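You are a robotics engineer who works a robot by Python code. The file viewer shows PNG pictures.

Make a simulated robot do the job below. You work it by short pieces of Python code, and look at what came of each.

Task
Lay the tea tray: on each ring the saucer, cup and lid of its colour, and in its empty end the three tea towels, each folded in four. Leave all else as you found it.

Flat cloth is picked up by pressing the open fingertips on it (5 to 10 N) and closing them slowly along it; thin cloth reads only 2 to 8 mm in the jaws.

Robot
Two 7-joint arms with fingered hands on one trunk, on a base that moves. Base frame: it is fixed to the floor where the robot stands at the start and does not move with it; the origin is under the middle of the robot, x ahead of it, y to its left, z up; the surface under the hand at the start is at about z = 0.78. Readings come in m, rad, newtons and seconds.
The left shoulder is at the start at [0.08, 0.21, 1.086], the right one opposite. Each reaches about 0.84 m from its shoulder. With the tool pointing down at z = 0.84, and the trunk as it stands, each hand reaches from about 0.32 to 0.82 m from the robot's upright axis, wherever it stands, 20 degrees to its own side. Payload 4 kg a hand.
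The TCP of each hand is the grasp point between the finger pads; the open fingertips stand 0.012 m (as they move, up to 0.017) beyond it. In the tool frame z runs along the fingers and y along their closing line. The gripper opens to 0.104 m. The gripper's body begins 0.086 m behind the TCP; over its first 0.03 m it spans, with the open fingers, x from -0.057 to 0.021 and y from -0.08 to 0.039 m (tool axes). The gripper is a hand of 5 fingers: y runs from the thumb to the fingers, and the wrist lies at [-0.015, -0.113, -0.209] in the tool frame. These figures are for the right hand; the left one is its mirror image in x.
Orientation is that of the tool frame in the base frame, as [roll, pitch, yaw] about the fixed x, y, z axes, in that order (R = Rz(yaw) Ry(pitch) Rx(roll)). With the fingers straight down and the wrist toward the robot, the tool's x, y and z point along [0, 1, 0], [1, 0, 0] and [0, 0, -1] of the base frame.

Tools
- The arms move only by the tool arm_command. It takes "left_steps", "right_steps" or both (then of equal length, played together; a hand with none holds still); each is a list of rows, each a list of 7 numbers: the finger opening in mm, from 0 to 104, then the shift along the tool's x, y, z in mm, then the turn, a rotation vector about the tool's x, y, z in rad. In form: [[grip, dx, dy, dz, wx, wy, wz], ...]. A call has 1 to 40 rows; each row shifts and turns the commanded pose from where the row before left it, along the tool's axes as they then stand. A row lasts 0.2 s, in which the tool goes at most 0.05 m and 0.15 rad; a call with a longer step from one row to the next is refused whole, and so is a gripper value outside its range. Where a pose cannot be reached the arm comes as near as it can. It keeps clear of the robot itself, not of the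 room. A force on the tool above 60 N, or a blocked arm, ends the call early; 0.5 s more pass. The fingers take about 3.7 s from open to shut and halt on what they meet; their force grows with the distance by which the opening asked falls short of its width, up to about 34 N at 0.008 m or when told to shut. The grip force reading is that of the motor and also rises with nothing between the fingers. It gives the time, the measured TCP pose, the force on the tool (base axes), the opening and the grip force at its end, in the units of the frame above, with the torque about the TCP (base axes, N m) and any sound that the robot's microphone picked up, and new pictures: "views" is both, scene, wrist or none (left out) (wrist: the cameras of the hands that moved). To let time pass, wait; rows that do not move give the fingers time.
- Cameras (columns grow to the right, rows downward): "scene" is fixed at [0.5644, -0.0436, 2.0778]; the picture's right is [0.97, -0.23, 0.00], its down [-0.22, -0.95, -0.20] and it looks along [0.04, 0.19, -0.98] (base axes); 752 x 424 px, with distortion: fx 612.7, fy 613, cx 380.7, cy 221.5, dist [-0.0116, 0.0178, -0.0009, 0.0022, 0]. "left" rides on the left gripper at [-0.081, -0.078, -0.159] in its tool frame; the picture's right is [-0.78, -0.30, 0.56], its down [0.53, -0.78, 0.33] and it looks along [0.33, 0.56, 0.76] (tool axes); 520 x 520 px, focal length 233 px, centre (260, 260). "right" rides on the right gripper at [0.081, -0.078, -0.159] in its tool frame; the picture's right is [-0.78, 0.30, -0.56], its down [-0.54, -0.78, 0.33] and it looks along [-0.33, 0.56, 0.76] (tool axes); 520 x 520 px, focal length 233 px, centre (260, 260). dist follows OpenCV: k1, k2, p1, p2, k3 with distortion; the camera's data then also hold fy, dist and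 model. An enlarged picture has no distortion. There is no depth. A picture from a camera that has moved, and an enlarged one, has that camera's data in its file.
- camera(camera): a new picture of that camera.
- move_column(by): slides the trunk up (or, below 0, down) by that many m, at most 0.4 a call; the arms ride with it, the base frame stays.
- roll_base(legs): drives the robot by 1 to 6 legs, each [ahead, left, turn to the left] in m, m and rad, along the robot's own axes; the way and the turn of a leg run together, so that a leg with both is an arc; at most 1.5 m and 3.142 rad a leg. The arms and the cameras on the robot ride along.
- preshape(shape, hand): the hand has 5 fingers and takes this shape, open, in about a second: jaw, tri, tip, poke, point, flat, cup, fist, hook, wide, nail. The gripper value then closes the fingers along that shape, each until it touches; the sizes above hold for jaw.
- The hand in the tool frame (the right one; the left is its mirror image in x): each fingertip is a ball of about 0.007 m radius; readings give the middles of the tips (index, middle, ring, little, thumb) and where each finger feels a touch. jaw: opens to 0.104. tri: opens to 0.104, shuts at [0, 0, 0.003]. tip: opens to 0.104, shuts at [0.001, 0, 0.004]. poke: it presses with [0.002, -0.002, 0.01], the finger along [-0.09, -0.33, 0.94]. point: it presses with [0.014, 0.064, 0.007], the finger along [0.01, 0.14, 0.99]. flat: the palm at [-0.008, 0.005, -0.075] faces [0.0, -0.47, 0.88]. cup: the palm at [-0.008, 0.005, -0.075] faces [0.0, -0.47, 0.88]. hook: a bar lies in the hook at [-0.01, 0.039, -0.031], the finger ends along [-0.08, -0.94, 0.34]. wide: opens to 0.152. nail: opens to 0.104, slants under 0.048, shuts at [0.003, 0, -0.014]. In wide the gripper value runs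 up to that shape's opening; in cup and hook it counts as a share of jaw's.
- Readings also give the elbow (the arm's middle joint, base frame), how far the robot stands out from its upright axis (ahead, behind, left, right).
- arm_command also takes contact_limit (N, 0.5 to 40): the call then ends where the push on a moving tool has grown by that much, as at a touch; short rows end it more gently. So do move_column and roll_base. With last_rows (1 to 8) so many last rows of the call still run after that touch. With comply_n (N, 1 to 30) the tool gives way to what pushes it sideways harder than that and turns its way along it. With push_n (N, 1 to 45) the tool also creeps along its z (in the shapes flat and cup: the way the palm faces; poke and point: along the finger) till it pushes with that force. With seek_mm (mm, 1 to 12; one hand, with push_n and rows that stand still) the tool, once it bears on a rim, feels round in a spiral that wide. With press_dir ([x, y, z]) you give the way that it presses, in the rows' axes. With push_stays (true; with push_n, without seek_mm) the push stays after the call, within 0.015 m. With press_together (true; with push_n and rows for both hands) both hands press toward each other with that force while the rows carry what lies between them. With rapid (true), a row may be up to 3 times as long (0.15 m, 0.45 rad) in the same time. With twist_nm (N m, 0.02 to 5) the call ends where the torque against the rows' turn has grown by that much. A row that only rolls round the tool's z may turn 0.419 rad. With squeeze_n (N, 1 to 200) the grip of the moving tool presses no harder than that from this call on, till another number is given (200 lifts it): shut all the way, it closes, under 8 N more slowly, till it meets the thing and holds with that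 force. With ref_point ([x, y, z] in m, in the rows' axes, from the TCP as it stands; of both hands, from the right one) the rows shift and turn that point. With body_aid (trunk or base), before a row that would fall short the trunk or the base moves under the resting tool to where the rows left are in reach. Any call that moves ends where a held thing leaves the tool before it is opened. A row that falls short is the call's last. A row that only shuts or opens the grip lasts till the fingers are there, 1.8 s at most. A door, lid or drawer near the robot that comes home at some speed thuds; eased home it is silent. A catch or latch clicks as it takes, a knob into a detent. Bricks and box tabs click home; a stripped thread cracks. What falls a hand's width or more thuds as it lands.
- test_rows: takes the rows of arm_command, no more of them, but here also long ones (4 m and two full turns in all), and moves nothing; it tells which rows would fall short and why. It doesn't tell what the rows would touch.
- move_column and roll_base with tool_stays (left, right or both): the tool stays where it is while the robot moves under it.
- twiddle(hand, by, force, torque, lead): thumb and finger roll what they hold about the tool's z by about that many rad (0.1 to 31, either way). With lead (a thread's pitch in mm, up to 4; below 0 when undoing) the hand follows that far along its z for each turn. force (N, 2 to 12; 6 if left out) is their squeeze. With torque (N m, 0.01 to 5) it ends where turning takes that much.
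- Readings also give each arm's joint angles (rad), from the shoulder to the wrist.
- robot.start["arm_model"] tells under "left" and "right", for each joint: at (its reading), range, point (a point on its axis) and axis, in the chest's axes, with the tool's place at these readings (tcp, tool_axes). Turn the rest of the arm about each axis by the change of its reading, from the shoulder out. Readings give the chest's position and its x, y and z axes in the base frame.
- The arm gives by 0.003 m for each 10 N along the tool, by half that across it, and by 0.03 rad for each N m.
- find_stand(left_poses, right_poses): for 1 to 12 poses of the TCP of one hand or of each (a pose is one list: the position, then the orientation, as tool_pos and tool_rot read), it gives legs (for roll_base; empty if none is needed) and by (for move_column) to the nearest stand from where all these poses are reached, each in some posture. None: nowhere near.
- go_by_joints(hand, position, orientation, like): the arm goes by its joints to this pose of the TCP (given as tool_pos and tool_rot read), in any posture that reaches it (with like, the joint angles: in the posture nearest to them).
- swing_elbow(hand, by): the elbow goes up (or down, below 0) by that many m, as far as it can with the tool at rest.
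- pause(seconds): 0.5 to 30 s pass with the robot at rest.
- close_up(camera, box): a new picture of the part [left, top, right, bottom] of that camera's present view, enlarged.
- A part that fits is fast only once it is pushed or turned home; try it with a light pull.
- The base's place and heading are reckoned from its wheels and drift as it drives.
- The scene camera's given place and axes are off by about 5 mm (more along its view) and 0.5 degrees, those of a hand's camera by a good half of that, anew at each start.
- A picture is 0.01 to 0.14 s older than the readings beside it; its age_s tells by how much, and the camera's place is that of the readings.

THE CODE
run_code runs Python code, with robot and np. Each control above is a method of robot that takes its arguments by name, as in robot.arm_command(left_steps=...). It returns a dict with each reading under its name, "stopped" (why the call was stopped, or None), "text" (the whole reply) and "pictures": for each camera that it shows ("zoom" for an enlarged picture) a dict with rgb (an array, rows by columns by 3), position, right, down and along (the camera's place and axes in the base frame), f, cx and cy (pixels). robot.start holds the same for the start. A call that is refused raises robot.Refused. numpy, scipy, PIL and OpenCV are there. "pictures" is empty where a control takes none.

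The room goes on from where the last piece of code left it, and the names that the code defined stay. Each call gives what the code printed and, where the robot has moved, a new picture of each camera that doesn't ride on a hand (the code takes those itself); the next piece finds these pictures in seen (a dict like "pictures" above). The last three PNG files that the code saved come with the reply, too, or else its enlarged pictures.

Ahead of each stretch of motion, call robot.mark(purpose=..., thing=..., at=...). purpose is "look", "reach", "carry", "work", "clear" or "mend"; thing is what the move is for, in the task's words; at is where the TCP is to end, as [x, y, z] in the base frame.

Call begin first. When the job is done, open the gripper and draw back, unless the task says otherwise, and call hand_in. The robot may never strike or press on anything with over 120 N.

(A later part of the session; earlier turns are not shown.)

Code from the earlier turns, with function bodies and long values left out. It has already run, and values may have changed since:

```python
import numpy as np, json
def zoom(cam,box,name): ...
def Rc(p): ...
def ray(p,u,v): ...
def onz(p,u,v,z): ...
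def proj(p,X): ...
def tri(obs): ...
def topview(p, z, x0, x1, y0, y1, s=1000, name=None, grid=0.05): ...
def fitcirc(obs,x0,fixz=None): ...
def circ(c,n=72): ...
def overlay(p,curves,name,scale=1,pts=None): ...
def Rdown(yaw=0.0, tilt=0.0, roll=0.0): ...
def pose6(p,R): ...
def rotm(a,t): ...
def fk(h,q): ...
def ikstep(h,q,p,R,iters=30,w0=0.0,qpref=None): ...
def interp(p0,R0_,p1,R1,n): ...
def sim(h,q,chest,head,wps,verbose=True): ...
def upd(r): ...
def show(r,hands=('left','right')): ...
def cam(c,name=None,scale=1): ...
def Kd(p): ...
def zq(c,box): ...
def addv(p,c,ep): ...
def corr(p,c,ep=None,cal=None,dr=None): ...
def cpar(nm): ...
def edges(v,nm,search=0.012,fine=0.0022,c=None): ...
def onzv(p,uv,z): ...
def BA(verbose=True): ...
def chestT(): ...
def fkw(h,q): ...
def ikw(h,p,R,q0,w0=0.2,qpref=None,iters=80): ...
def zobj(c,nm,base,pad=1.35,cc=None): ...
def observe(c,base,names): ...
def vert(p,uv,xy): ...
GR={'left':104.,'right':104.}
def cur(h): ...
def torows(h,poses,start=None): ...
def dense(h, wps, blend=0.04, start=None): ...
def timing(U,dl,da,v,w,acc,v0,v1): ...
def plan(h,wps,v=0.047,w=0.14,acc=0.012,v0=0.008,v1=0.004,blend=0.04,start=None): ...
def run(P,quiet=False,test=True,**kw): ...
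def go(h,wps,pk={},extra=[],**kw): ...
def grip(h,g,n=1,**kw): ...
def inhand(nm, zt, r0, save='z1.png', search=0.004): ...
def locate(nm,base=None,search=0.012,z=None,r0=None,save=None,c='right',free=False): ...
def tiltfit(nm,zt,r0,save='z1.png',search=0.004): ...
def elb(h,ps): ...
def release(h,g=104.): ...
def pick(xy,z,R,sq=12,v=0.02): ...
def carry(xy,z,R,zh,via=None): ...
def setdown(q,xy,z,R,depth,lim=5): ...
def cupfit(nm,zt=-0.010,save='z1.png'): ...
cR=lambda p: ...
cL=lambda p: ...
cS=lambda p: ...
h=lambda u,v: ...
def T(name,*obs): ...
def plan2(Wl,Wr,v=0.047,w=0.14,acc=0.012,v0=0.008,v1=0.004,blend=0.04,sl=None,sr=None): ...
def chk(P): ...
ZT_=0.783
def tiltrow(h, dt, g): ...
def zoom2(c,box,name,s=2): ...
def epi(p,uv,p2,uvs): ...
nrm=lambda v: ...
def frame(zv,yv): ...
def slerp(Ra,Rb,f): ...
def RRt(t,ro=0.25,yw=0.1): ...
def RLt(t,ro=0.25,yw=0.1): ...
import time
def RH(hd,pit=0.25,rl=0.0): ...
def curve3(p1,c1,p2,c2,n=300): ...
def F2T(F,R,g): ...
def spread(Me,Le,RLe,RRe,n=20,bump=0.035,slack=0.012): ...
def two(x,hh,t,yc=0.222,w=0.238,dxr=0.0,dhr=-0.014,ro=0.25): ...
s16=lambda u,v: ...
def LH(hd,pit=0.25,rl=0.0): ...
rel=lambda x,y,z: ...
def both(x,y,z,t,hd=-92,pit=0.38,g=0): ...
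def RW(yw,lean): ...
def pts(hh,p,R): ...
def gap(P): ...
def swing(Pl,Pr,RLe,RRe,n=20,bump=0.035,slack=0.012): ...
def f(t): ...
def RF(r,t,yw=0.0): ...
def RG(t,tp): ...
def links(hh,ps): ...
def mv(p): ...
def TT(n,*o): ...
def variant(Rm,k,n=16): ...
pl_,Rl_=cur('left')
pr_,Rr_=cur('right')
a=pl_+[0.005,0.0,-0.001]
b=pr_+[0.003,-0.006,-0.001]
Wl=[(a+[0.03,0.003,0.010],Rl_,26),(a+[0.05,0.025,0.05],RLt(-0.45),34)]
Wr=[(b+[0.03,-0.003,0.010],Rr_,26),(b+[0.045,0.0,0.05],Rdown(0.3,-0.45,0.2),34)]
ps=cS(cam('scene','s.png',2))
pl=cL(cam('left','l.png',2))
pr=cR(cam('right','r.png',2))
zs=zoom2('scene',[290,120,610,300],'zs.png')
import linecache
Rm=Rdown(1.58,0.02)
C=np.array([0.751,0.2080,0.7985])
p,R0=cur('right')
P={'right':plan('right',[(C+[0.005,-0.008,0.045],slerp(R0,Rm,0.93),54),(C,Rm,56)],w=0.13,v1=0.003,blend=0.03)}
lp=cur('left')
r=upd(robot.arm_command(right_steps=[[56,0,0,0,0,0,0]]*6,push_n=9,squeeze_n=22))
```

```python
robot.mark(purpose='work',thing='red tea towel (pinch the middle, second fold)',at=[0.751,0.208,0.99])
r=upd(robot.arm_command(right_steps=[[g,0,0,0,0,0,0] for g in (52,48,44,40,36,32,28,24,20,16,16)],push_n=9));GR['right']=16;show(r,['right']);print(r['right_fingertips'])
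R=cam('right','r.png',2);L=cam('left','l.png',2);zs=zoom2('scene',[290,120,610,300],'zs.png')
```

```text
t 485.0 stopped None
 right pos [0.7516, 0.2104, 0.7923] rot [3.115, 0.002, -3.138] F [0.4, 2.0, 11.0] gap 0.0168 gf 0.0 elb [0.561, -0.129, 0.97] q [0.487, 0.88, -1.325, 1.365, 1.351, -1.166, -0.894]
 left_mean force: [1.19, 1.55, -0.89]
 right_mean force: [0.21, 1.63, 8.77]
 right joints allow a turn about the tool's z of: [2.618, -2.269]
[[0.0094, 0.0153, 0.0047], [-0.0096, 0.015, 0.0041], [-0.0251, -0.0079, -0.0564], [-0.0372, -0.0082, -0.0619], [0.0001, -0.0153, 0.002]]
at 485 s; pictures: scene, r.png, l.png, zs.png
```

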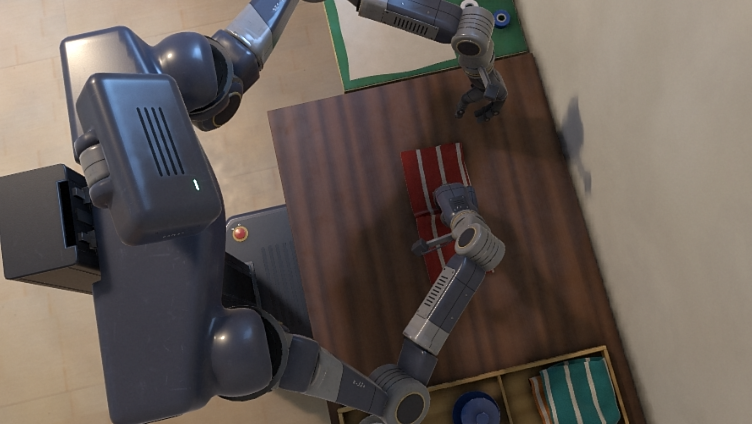

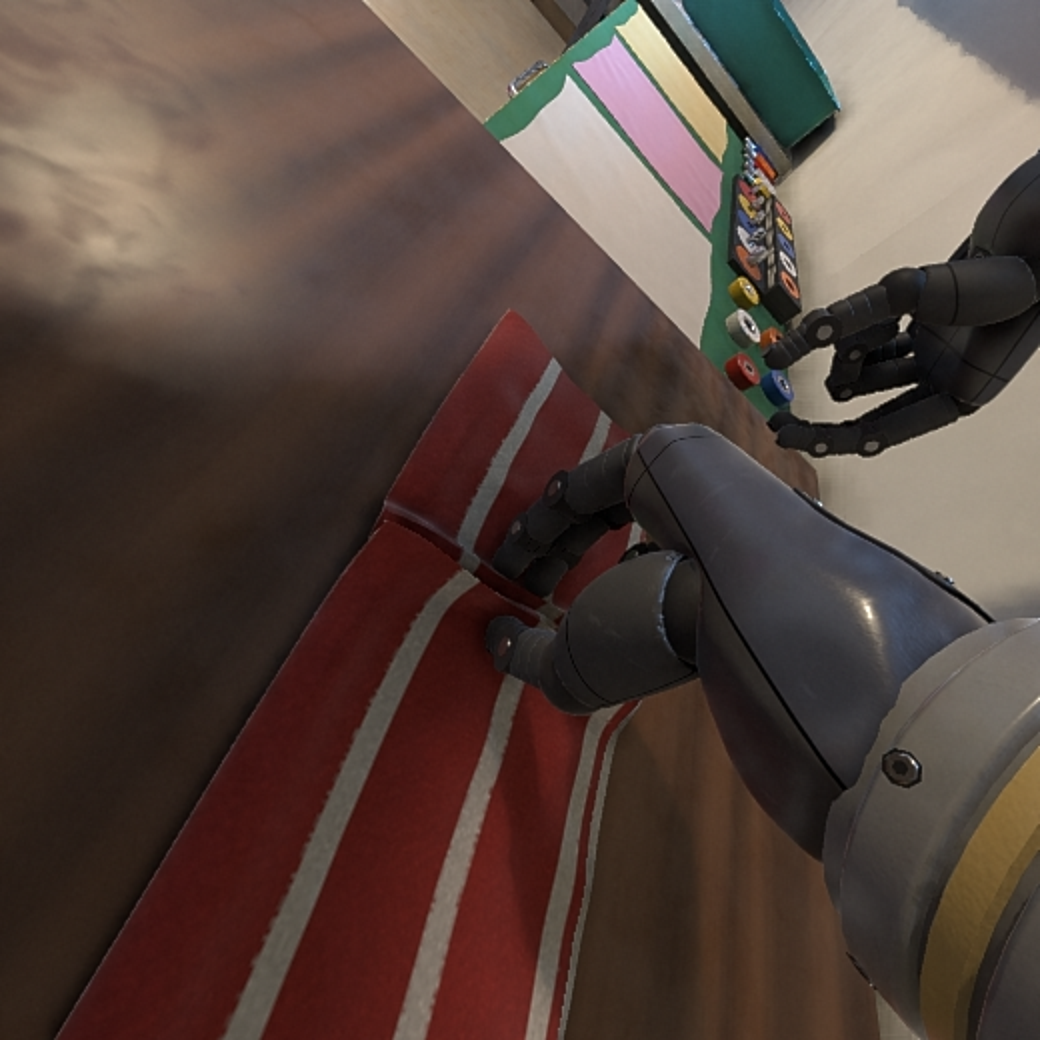

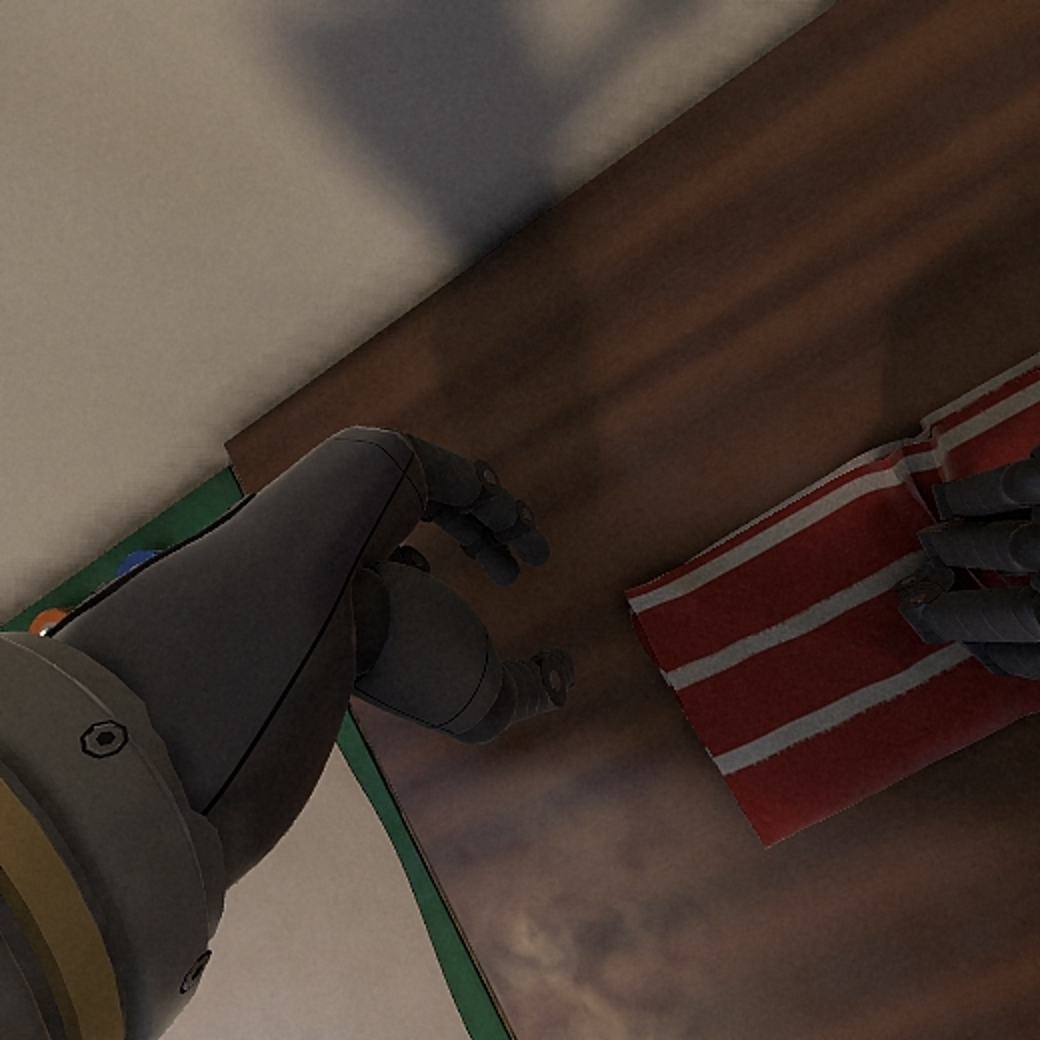

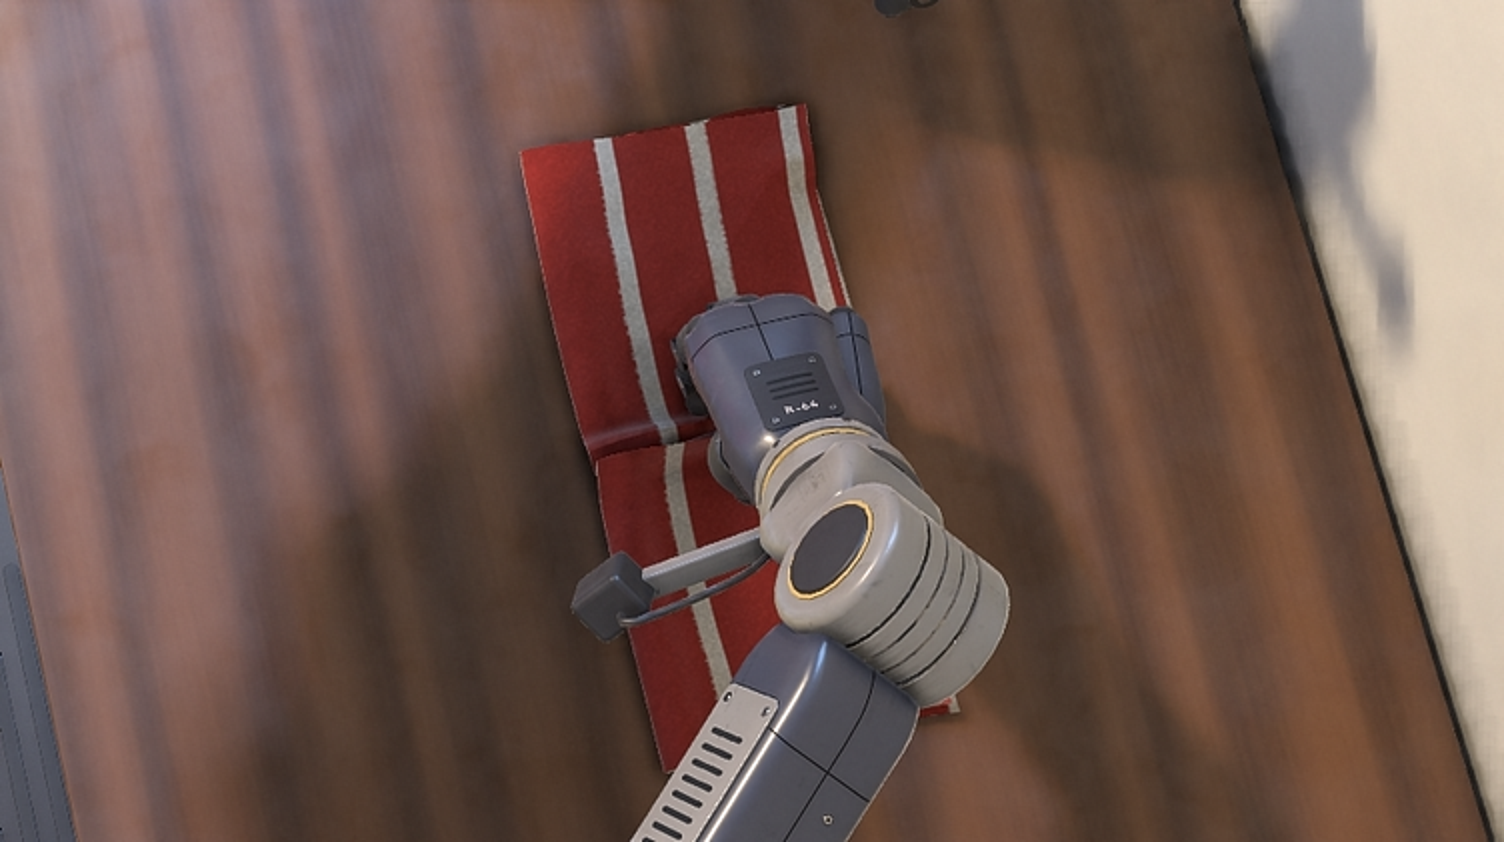

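```python
zr=zoom2('right',[175,225,315,365],'zr.png');zl=zoom2('left',[420,185,520,285],'zl.png')
```

```text
at 485 s; pictures: zr.png, zl.png
```

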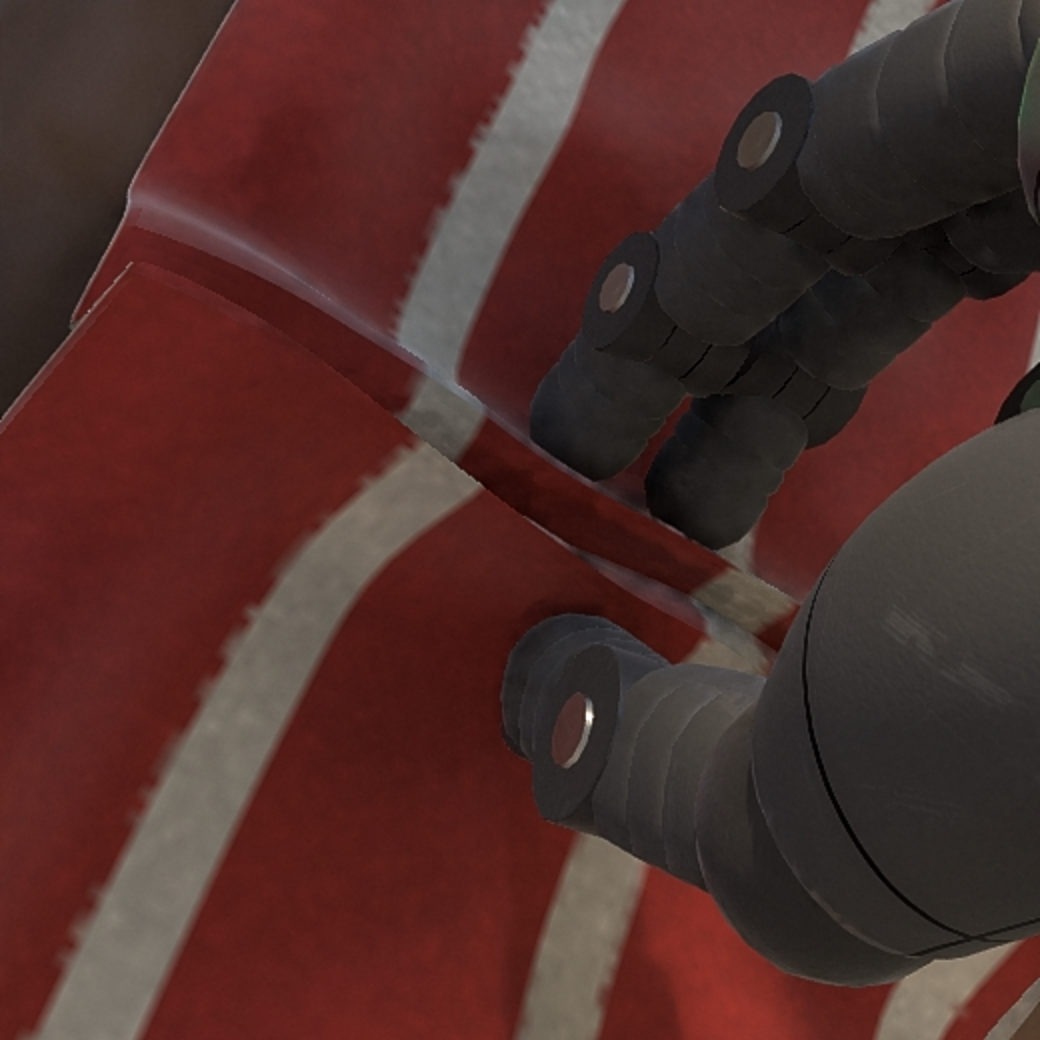

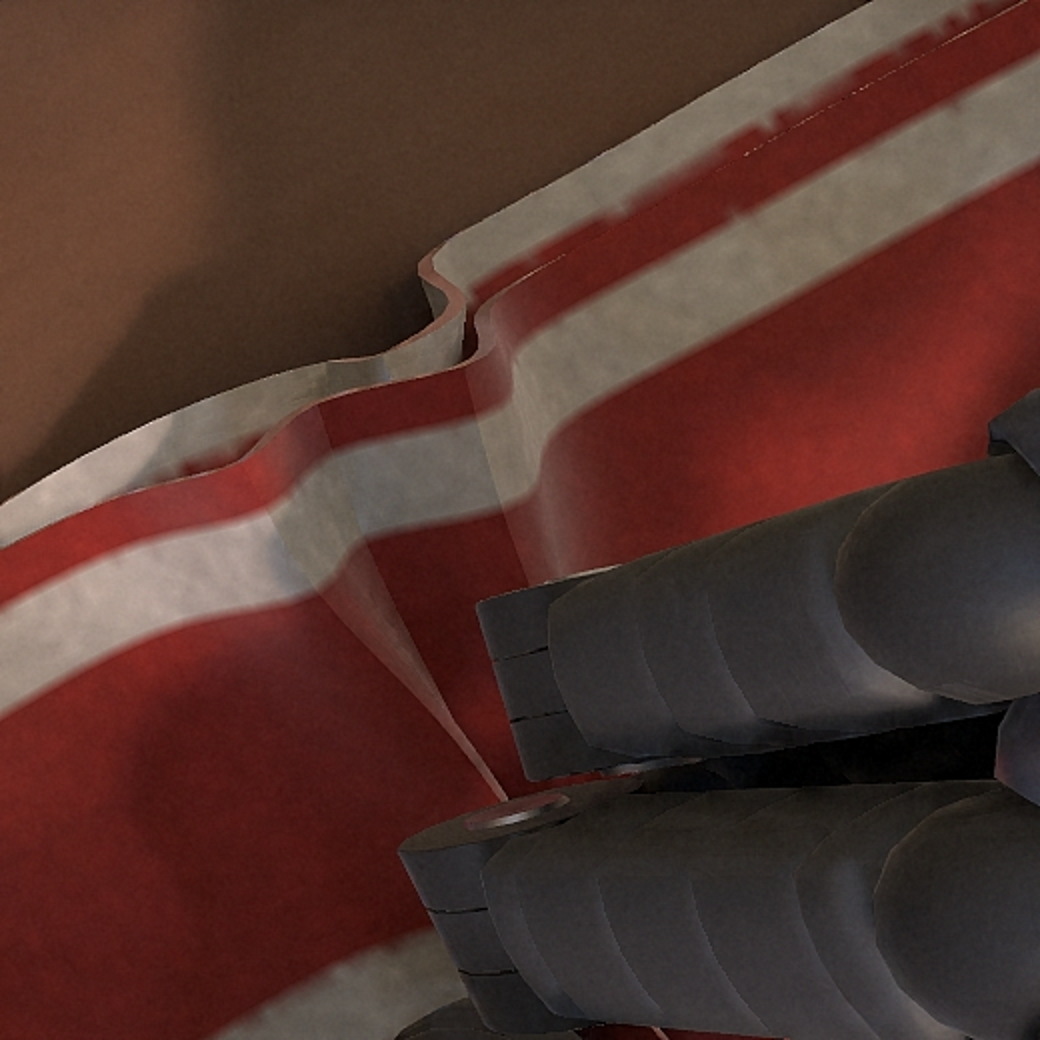

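```python
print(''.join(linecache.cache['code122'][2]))
r=grip('right',0,squeeze_n=11)
zr=zoom2('right',[175,225,315,365],'zr.png')
```

```text
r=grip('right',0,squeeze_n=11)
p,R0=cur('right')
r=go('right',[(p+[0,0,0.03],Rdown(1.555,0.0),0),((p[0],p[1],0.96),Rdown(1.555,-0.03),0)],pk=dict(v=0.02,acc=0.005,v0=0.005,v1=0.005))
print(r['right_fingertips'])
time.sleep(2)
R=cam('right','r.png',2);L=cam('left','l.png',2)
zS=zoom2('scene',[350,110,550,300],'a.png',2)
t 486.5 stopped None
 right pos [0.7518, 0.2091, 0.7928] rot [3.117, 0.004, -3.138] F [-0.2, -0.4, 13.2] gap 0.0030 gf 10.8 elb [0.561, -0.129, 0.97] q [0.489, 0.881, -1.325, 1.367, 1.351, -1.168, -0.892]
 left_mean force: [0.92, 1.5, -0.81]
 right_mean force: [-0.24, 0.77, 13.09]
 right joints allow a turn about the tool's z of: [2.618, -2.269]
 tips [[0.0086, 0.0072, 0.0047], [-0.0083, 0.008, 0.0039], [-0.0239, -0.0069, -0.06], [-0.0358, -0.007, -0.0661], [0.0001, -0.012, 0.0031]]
at 487 s; pictures: scene, zr.png
```

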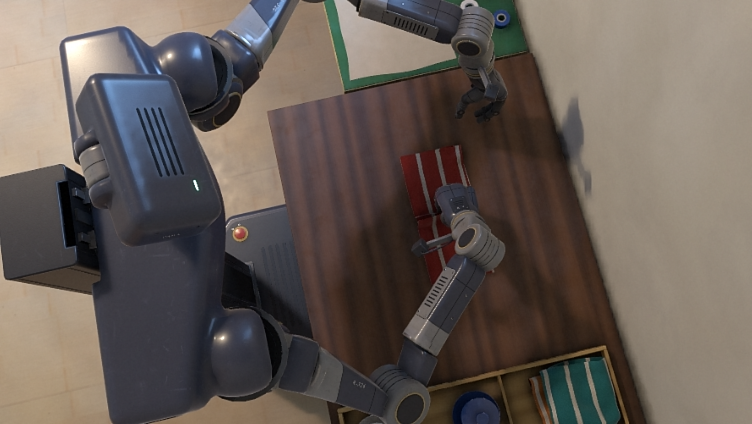

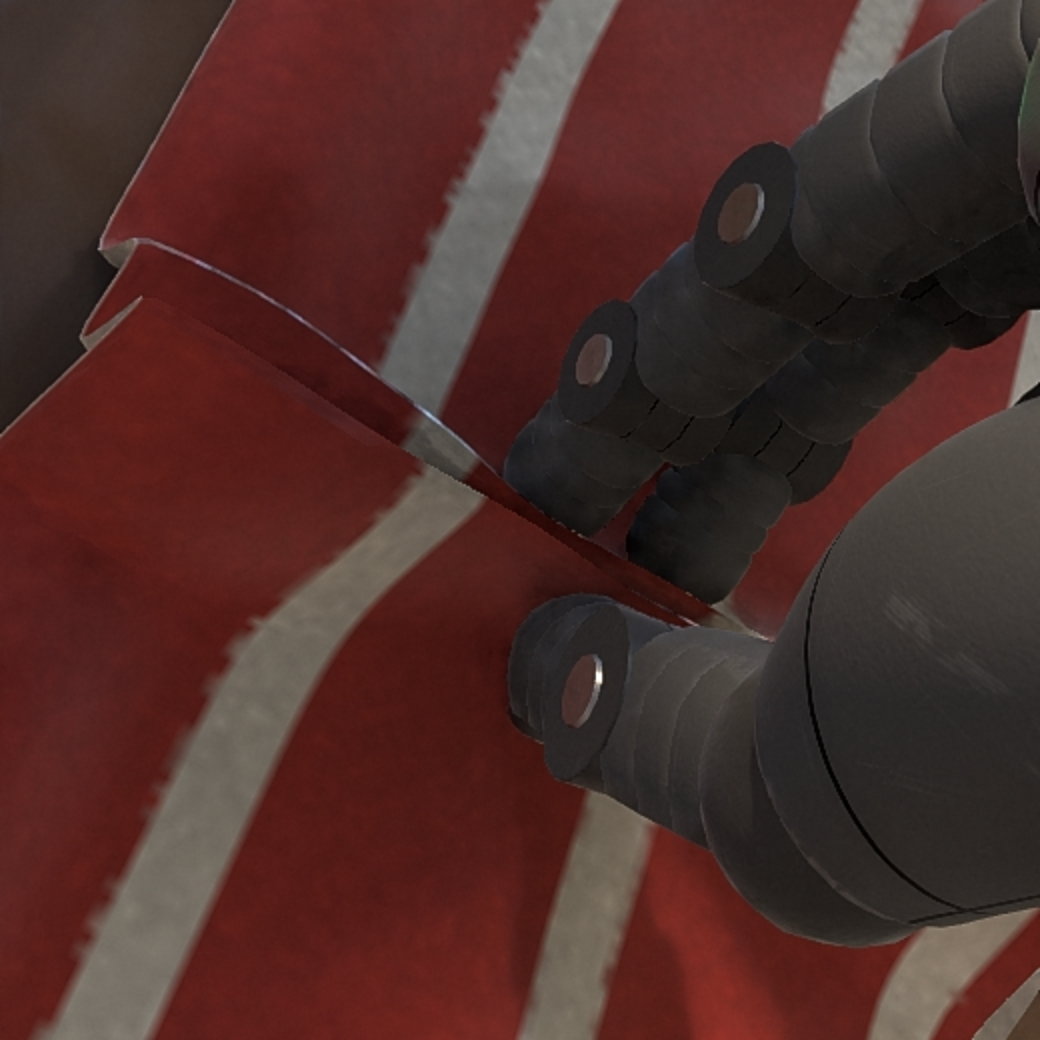

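```python
p,R0=cur('right')
r=go('right',[(p+[0,0,0.03],Rdown(1.58,0.0),0),((p[0],p[1],0.99),Rdown(1.58,-0.03),0)],pk=dict(v=0.02,acc=0.005,v0=0.005,v1=0.005))
print(r['right_fingertips'])
time.sleep(2)
pr=cR(cam('right','r.png',2));pl=cL(cam('left','l.png',2))
zS=zoom2('scene',[330,110,570,245],'a.png',2)
```

```text
t 489.6 stopped None
 right pos [0.7518, 0.21, 0.9841] rot [-3.108, -0.007, -3.131] F [0.5, -0.5, -0.3] gap 0.0021 gf 10.9 elb [0.625, -0.129, 1.068] q [0.387, 1.272, -1.094, 1.492, 1.55, -1.485, -0.562]
 right joints allow a turn about the tool's z of: [3.665, -2.094]
[[0.0083, 0.0057, 0.0038], [-0.0087, 0.0072, 0.0039], [-0.0252, -0.0042, -0.0665], [-0.037, -0.0057, -0.0709], [0.0001, -0.012, 0.0031]]
at 492 s; pictures: scene, r.png, l.png, a.png
```

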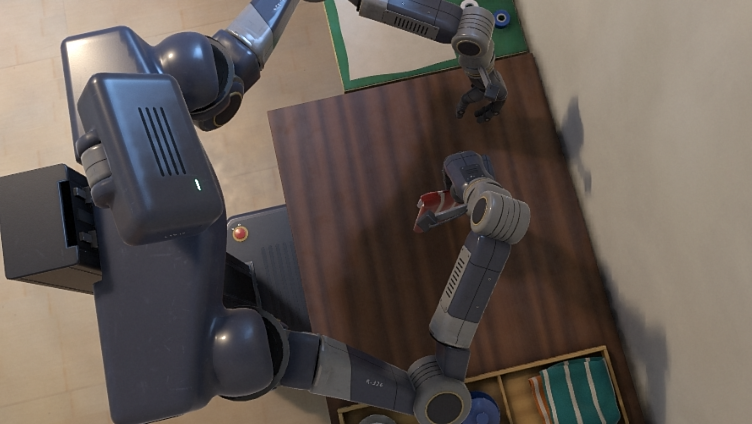

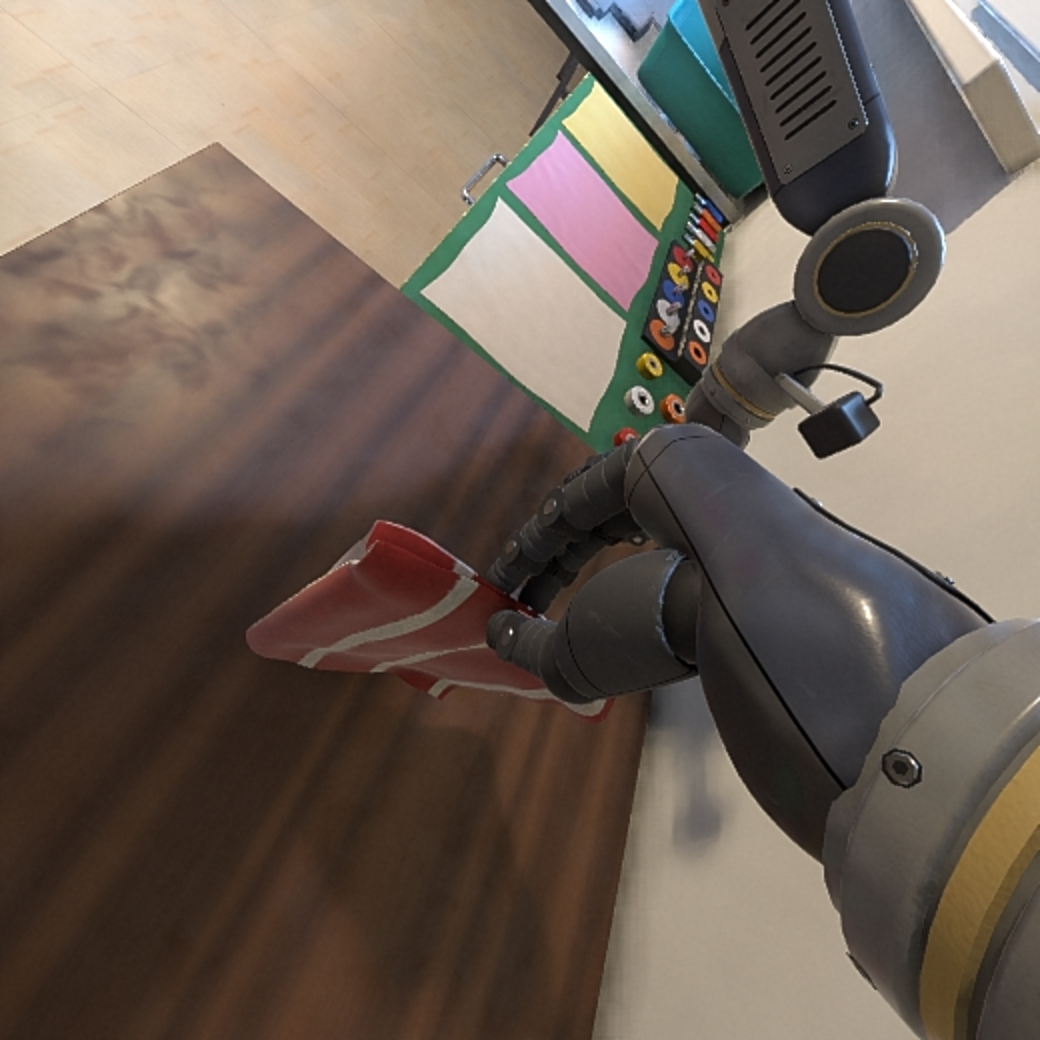

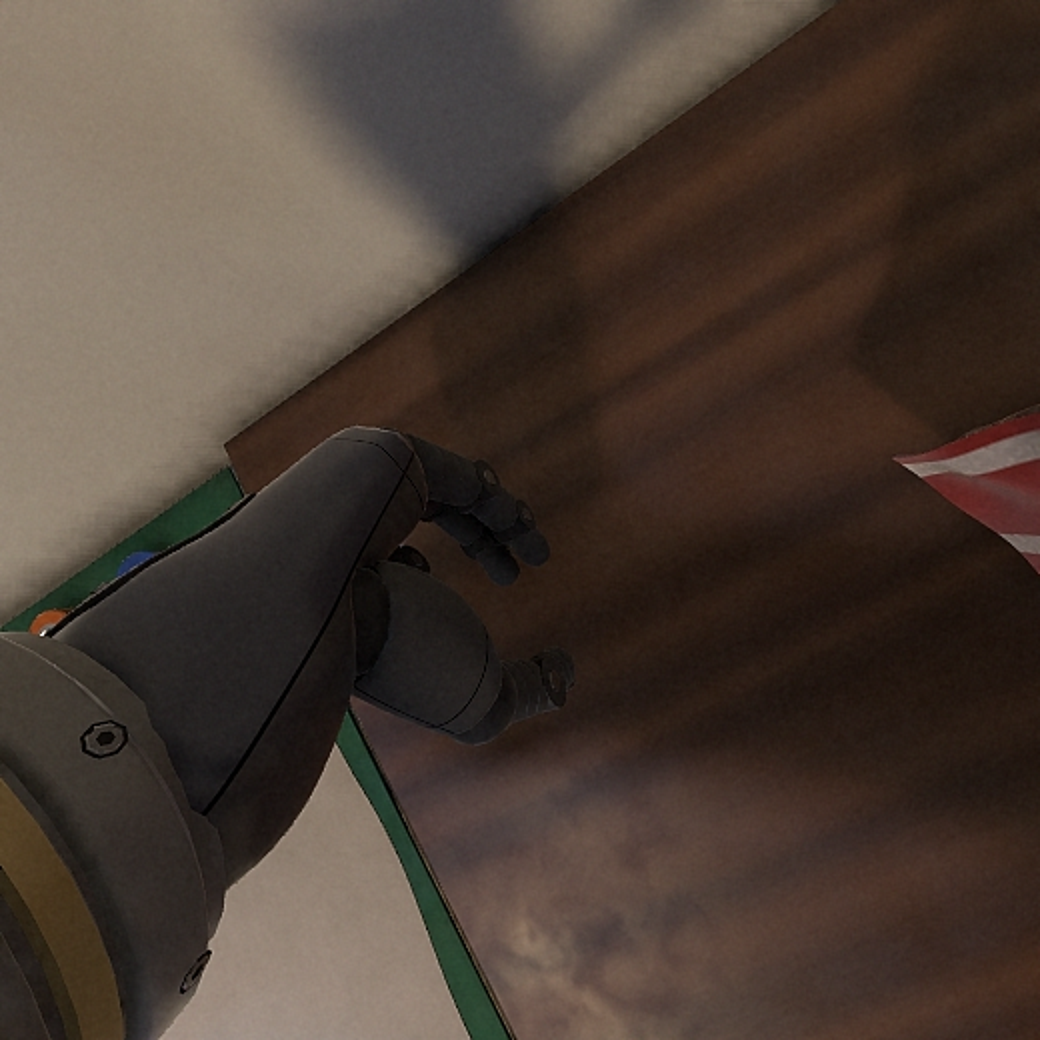

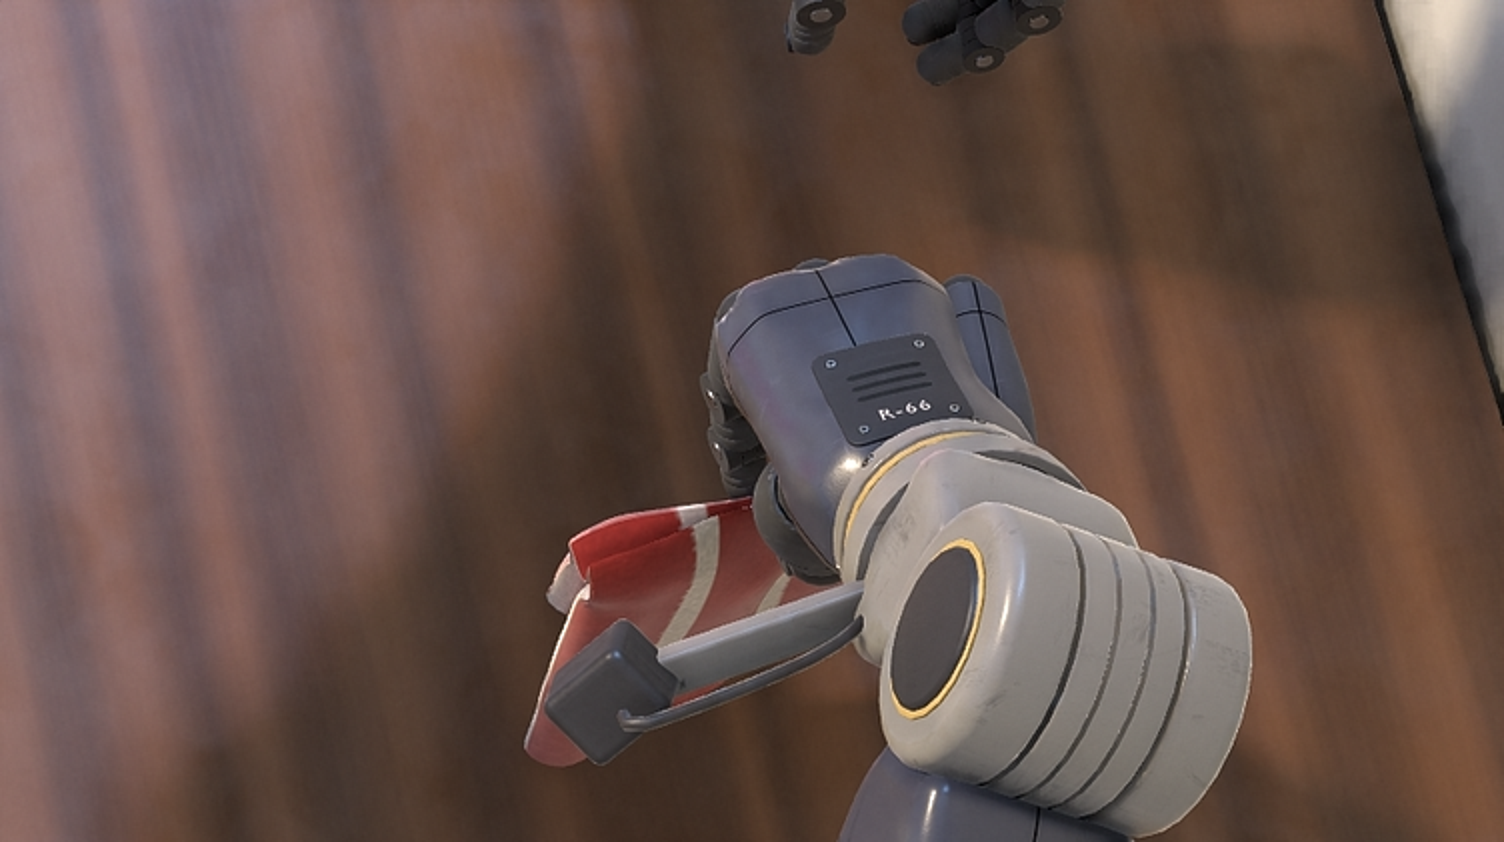

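```python
zr=zoom2('right',[115,210,315,410],'zr.png');zl=zoom2('left',[420,190,520,290],'zl.png')
p,R=cur('right')
def TT(n,*o):
    X=T(n,*o);print('    tool',(R.T@(X-p)*1000).round(0));return X
TT('thumb half, bottom fold corner',(pr,h(248,640)),(zS,h(530,755)))
TT('spine end',(pr,h(379,521)),(zS,h(570,540)))
TT('other',(pr,h(442,698)),(pl,h(893,459)))
for nm,uv in (('s4',(305,664)),('s5',(378,670)),('s6b',(435,692))):
    o,r_=ray(pr,*h(*uv));X=onz(pr,*h(*uv),p[2]-0.148);print(nm,(R.T@(X-p)*1000).round(0))
```

```text
thumb half, bottom fold corner [0.6793 0.1794 0.7842] [0.0009, 0.0009]
    tool [ 71. -23. 201.]
spine end [0.6879 0.2027 0.9976] [0.002, 0.002]
    tool [ 64.  -7. -13.]
other [0.8197 0.201  0.7872] [0.0028, 0.0028]
    tool [-69.  -3. 197.]
s4 [ 38. -31. 149.]
s5 [ -3. -16. 149.]
s6b [-45. -13. 148.]
at 492 s; pictures: zr.png, zl.png
```

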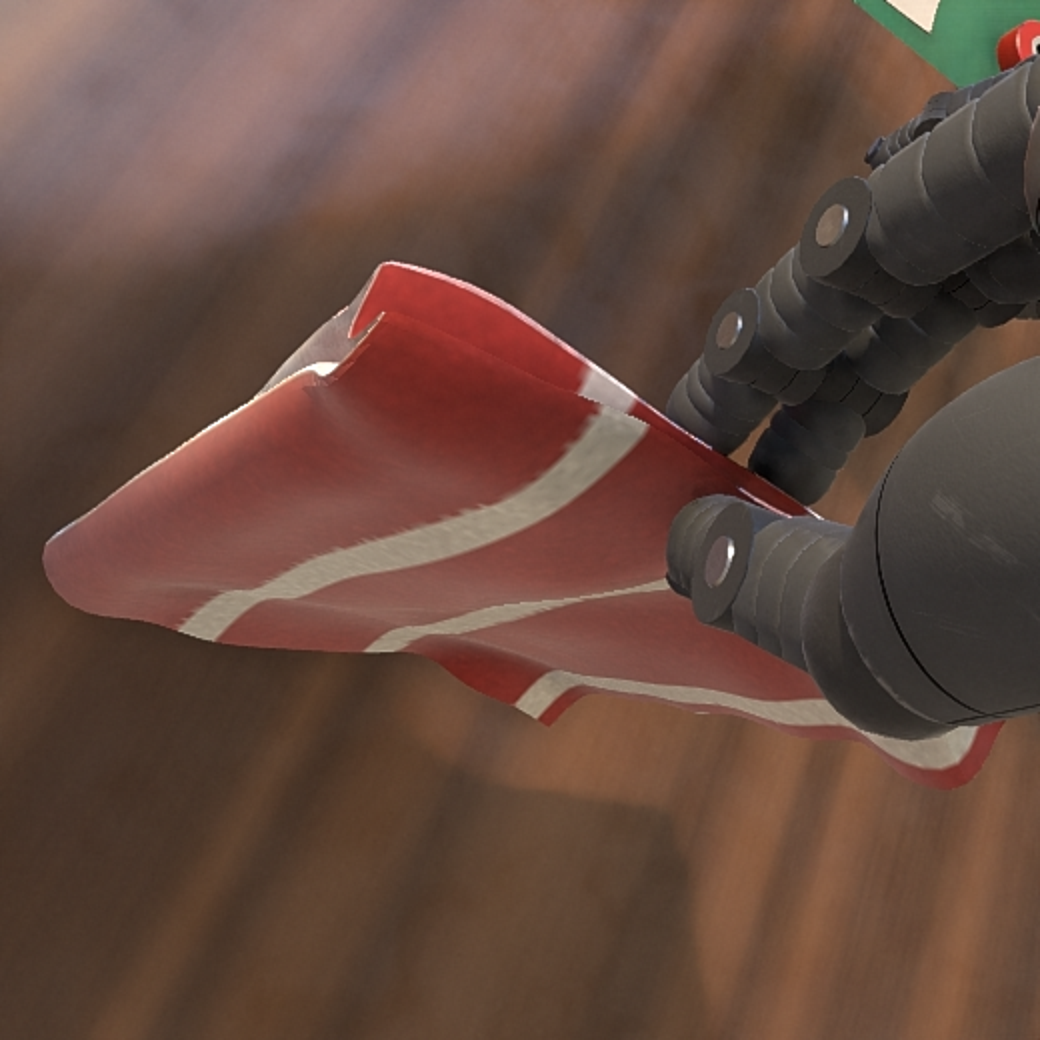

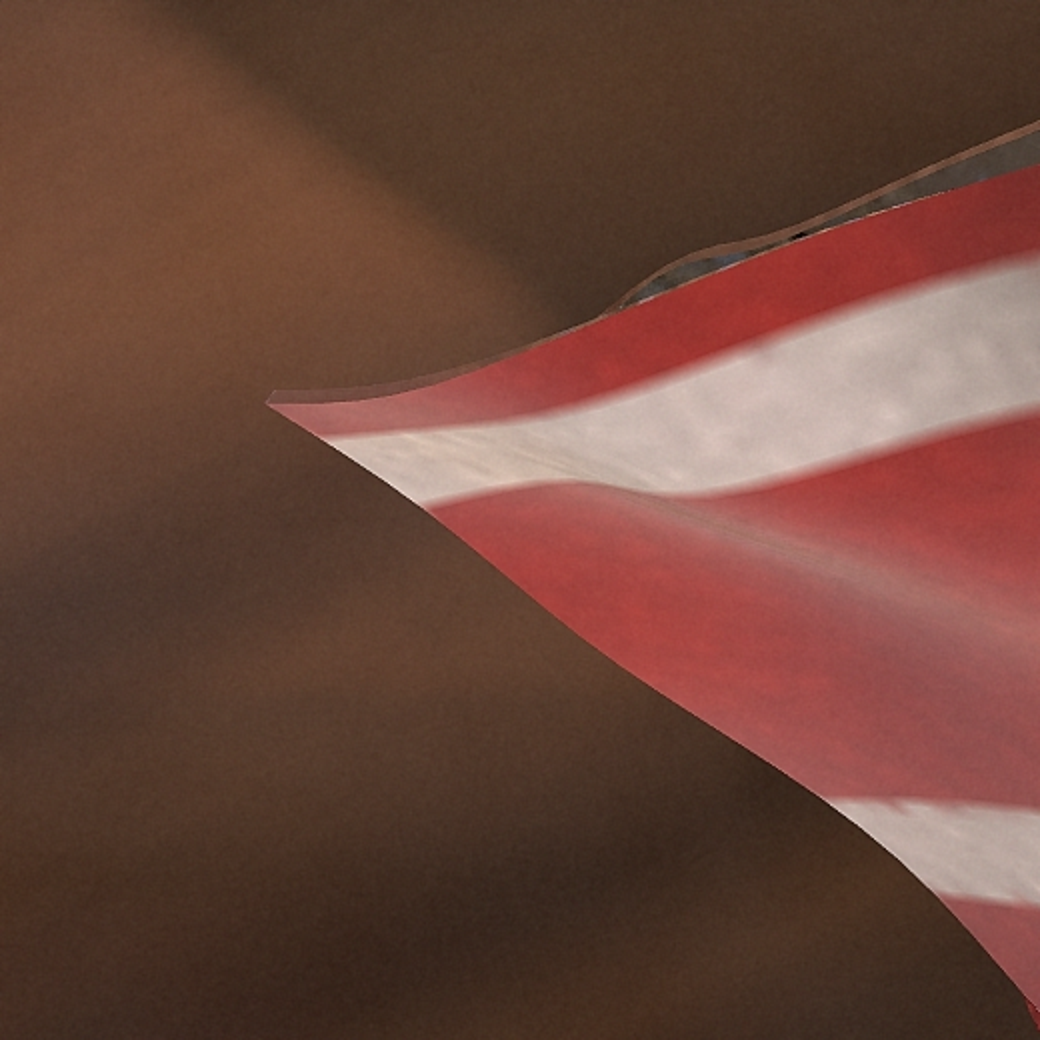

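```python
Wr=[((0.80,0.04,1.005),Rdown(0.8,-0.01),0),((0.82,-0.10,1.01),Rdown(0.0,0.0),0)]
Wl=[((0.83,0.30,0.885),slerp(cur('left')[1],LH(-70,0.25),0.55),45),((0.79,0.10,0.875),LH(-70,0.25),60)]
P=plan2(Wl,Wr,v=0.03,w=0.12,blend=0.08);chk(P);print(gap(P))
print(min(np.linalg.norm(a[0][:2]-b[0][:2]) for a,b in zip(P['left'],P['right'])))
print([round(float((a[0]+a[1]@[0.015,-0.113,-0.209])[2]),3) for a in P['left']])
```

```text
15 rows: every row is in reach
left elbow y 0.44..0.65 zmin 0.87 end [0.38 0.44 0.87] [ 0.51  0.12 -1.18  1.61 -0.27 -0.31  1.81] err 0.000
right elbow y -0.26..-0.14 zmin 1.06 end [ 0.5  -0.26  1.06] [ 1.05  1.25 -1.06  1.73  0.99 -1.53  0.45] err 0.000
0.14047076764434901
0.20223748416156684
[1.084, 1.081, 1.075, 1.067, 1.057, 1.045, 1.03, 1.016, 1.001, 0.984, 0.967, 0.949, 0.932, 0.918, 0.912]
at 492 s; pictures: scene
```

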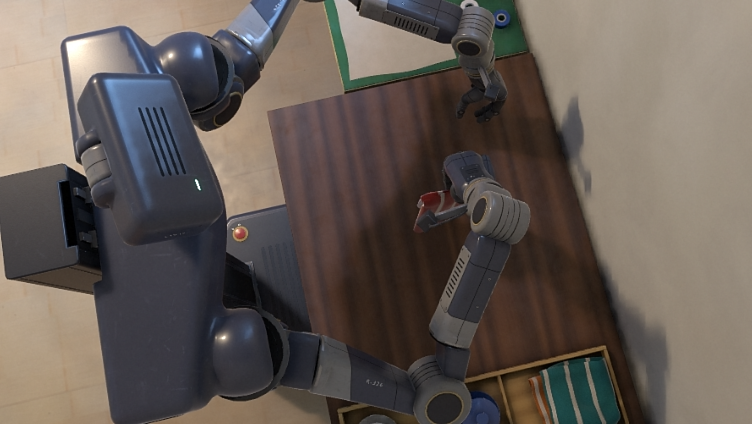

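```python
Wl=[((0.835,0.31,0.89),slerp(cur('left')[1],LH(-72,0.32),0.55),45),((0.79,0.10,0.885),LH(-72,0.32),60)]
P=plan2(Wl,Wr,v=0.03,w=0.12,blend=0.08);chk(P);print(gap(P))
robot.mark(purpose='carry',thing='red tea towel',at=[0.82,-0.10,1.01])
r=run(P)
time.sleep(1.5)
pr=cR(cam('right','r.png',2));pl=cL(cam('left','l.png',2));ps=cS(cam('scene','s.png',2))
```

```text
16 rows: every row is in reach
left elbow y 0.46..0.65 zmin 0.87 end [0.41 0.46 0.87] [ 0.57  0.22 -1.3   1.67 -0.17 -0.44  1.77] err 0.000
right elbow y -0.26..-0.14 zmin 1.06 end [ 0.5  -0.26  1.06] [ 1.05  1.25 -1.06  1.73  0.99 -1.53  0.45] err 0.000
0.14063293437796728
t 495.9 stopped None
 left pos [0.7906, 0.0991, 0.8851] rot [3.136, 1.248, 1.883] F [2.2, 1.3, 0.1] gap 0.0582 gf 0.1 elb [0.405, 0.459, 0.87] q [0.531, 0.211, -1.257, 1.669, -0.175, -0.445, 1.756]
 right pos [0.8203, -0.1004, 1.0098] rot [3.14, -0.002, 1.576] F [1.2, 0.9, -0.5] gap 0.0021 gf 10.6 elb [0.494, -0.258, 1.059] q [1.051, 1.243, -1.045, 1.735, 0.984, -1.538, 0.435]
 left joints allow a turn about the tool's z of: [5.585, -2.443]
 right joints allow a turn about the tool's z of: [2.793, -2.269]
at 496 s; pictures: scene, r.png, l.png, s.png
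```

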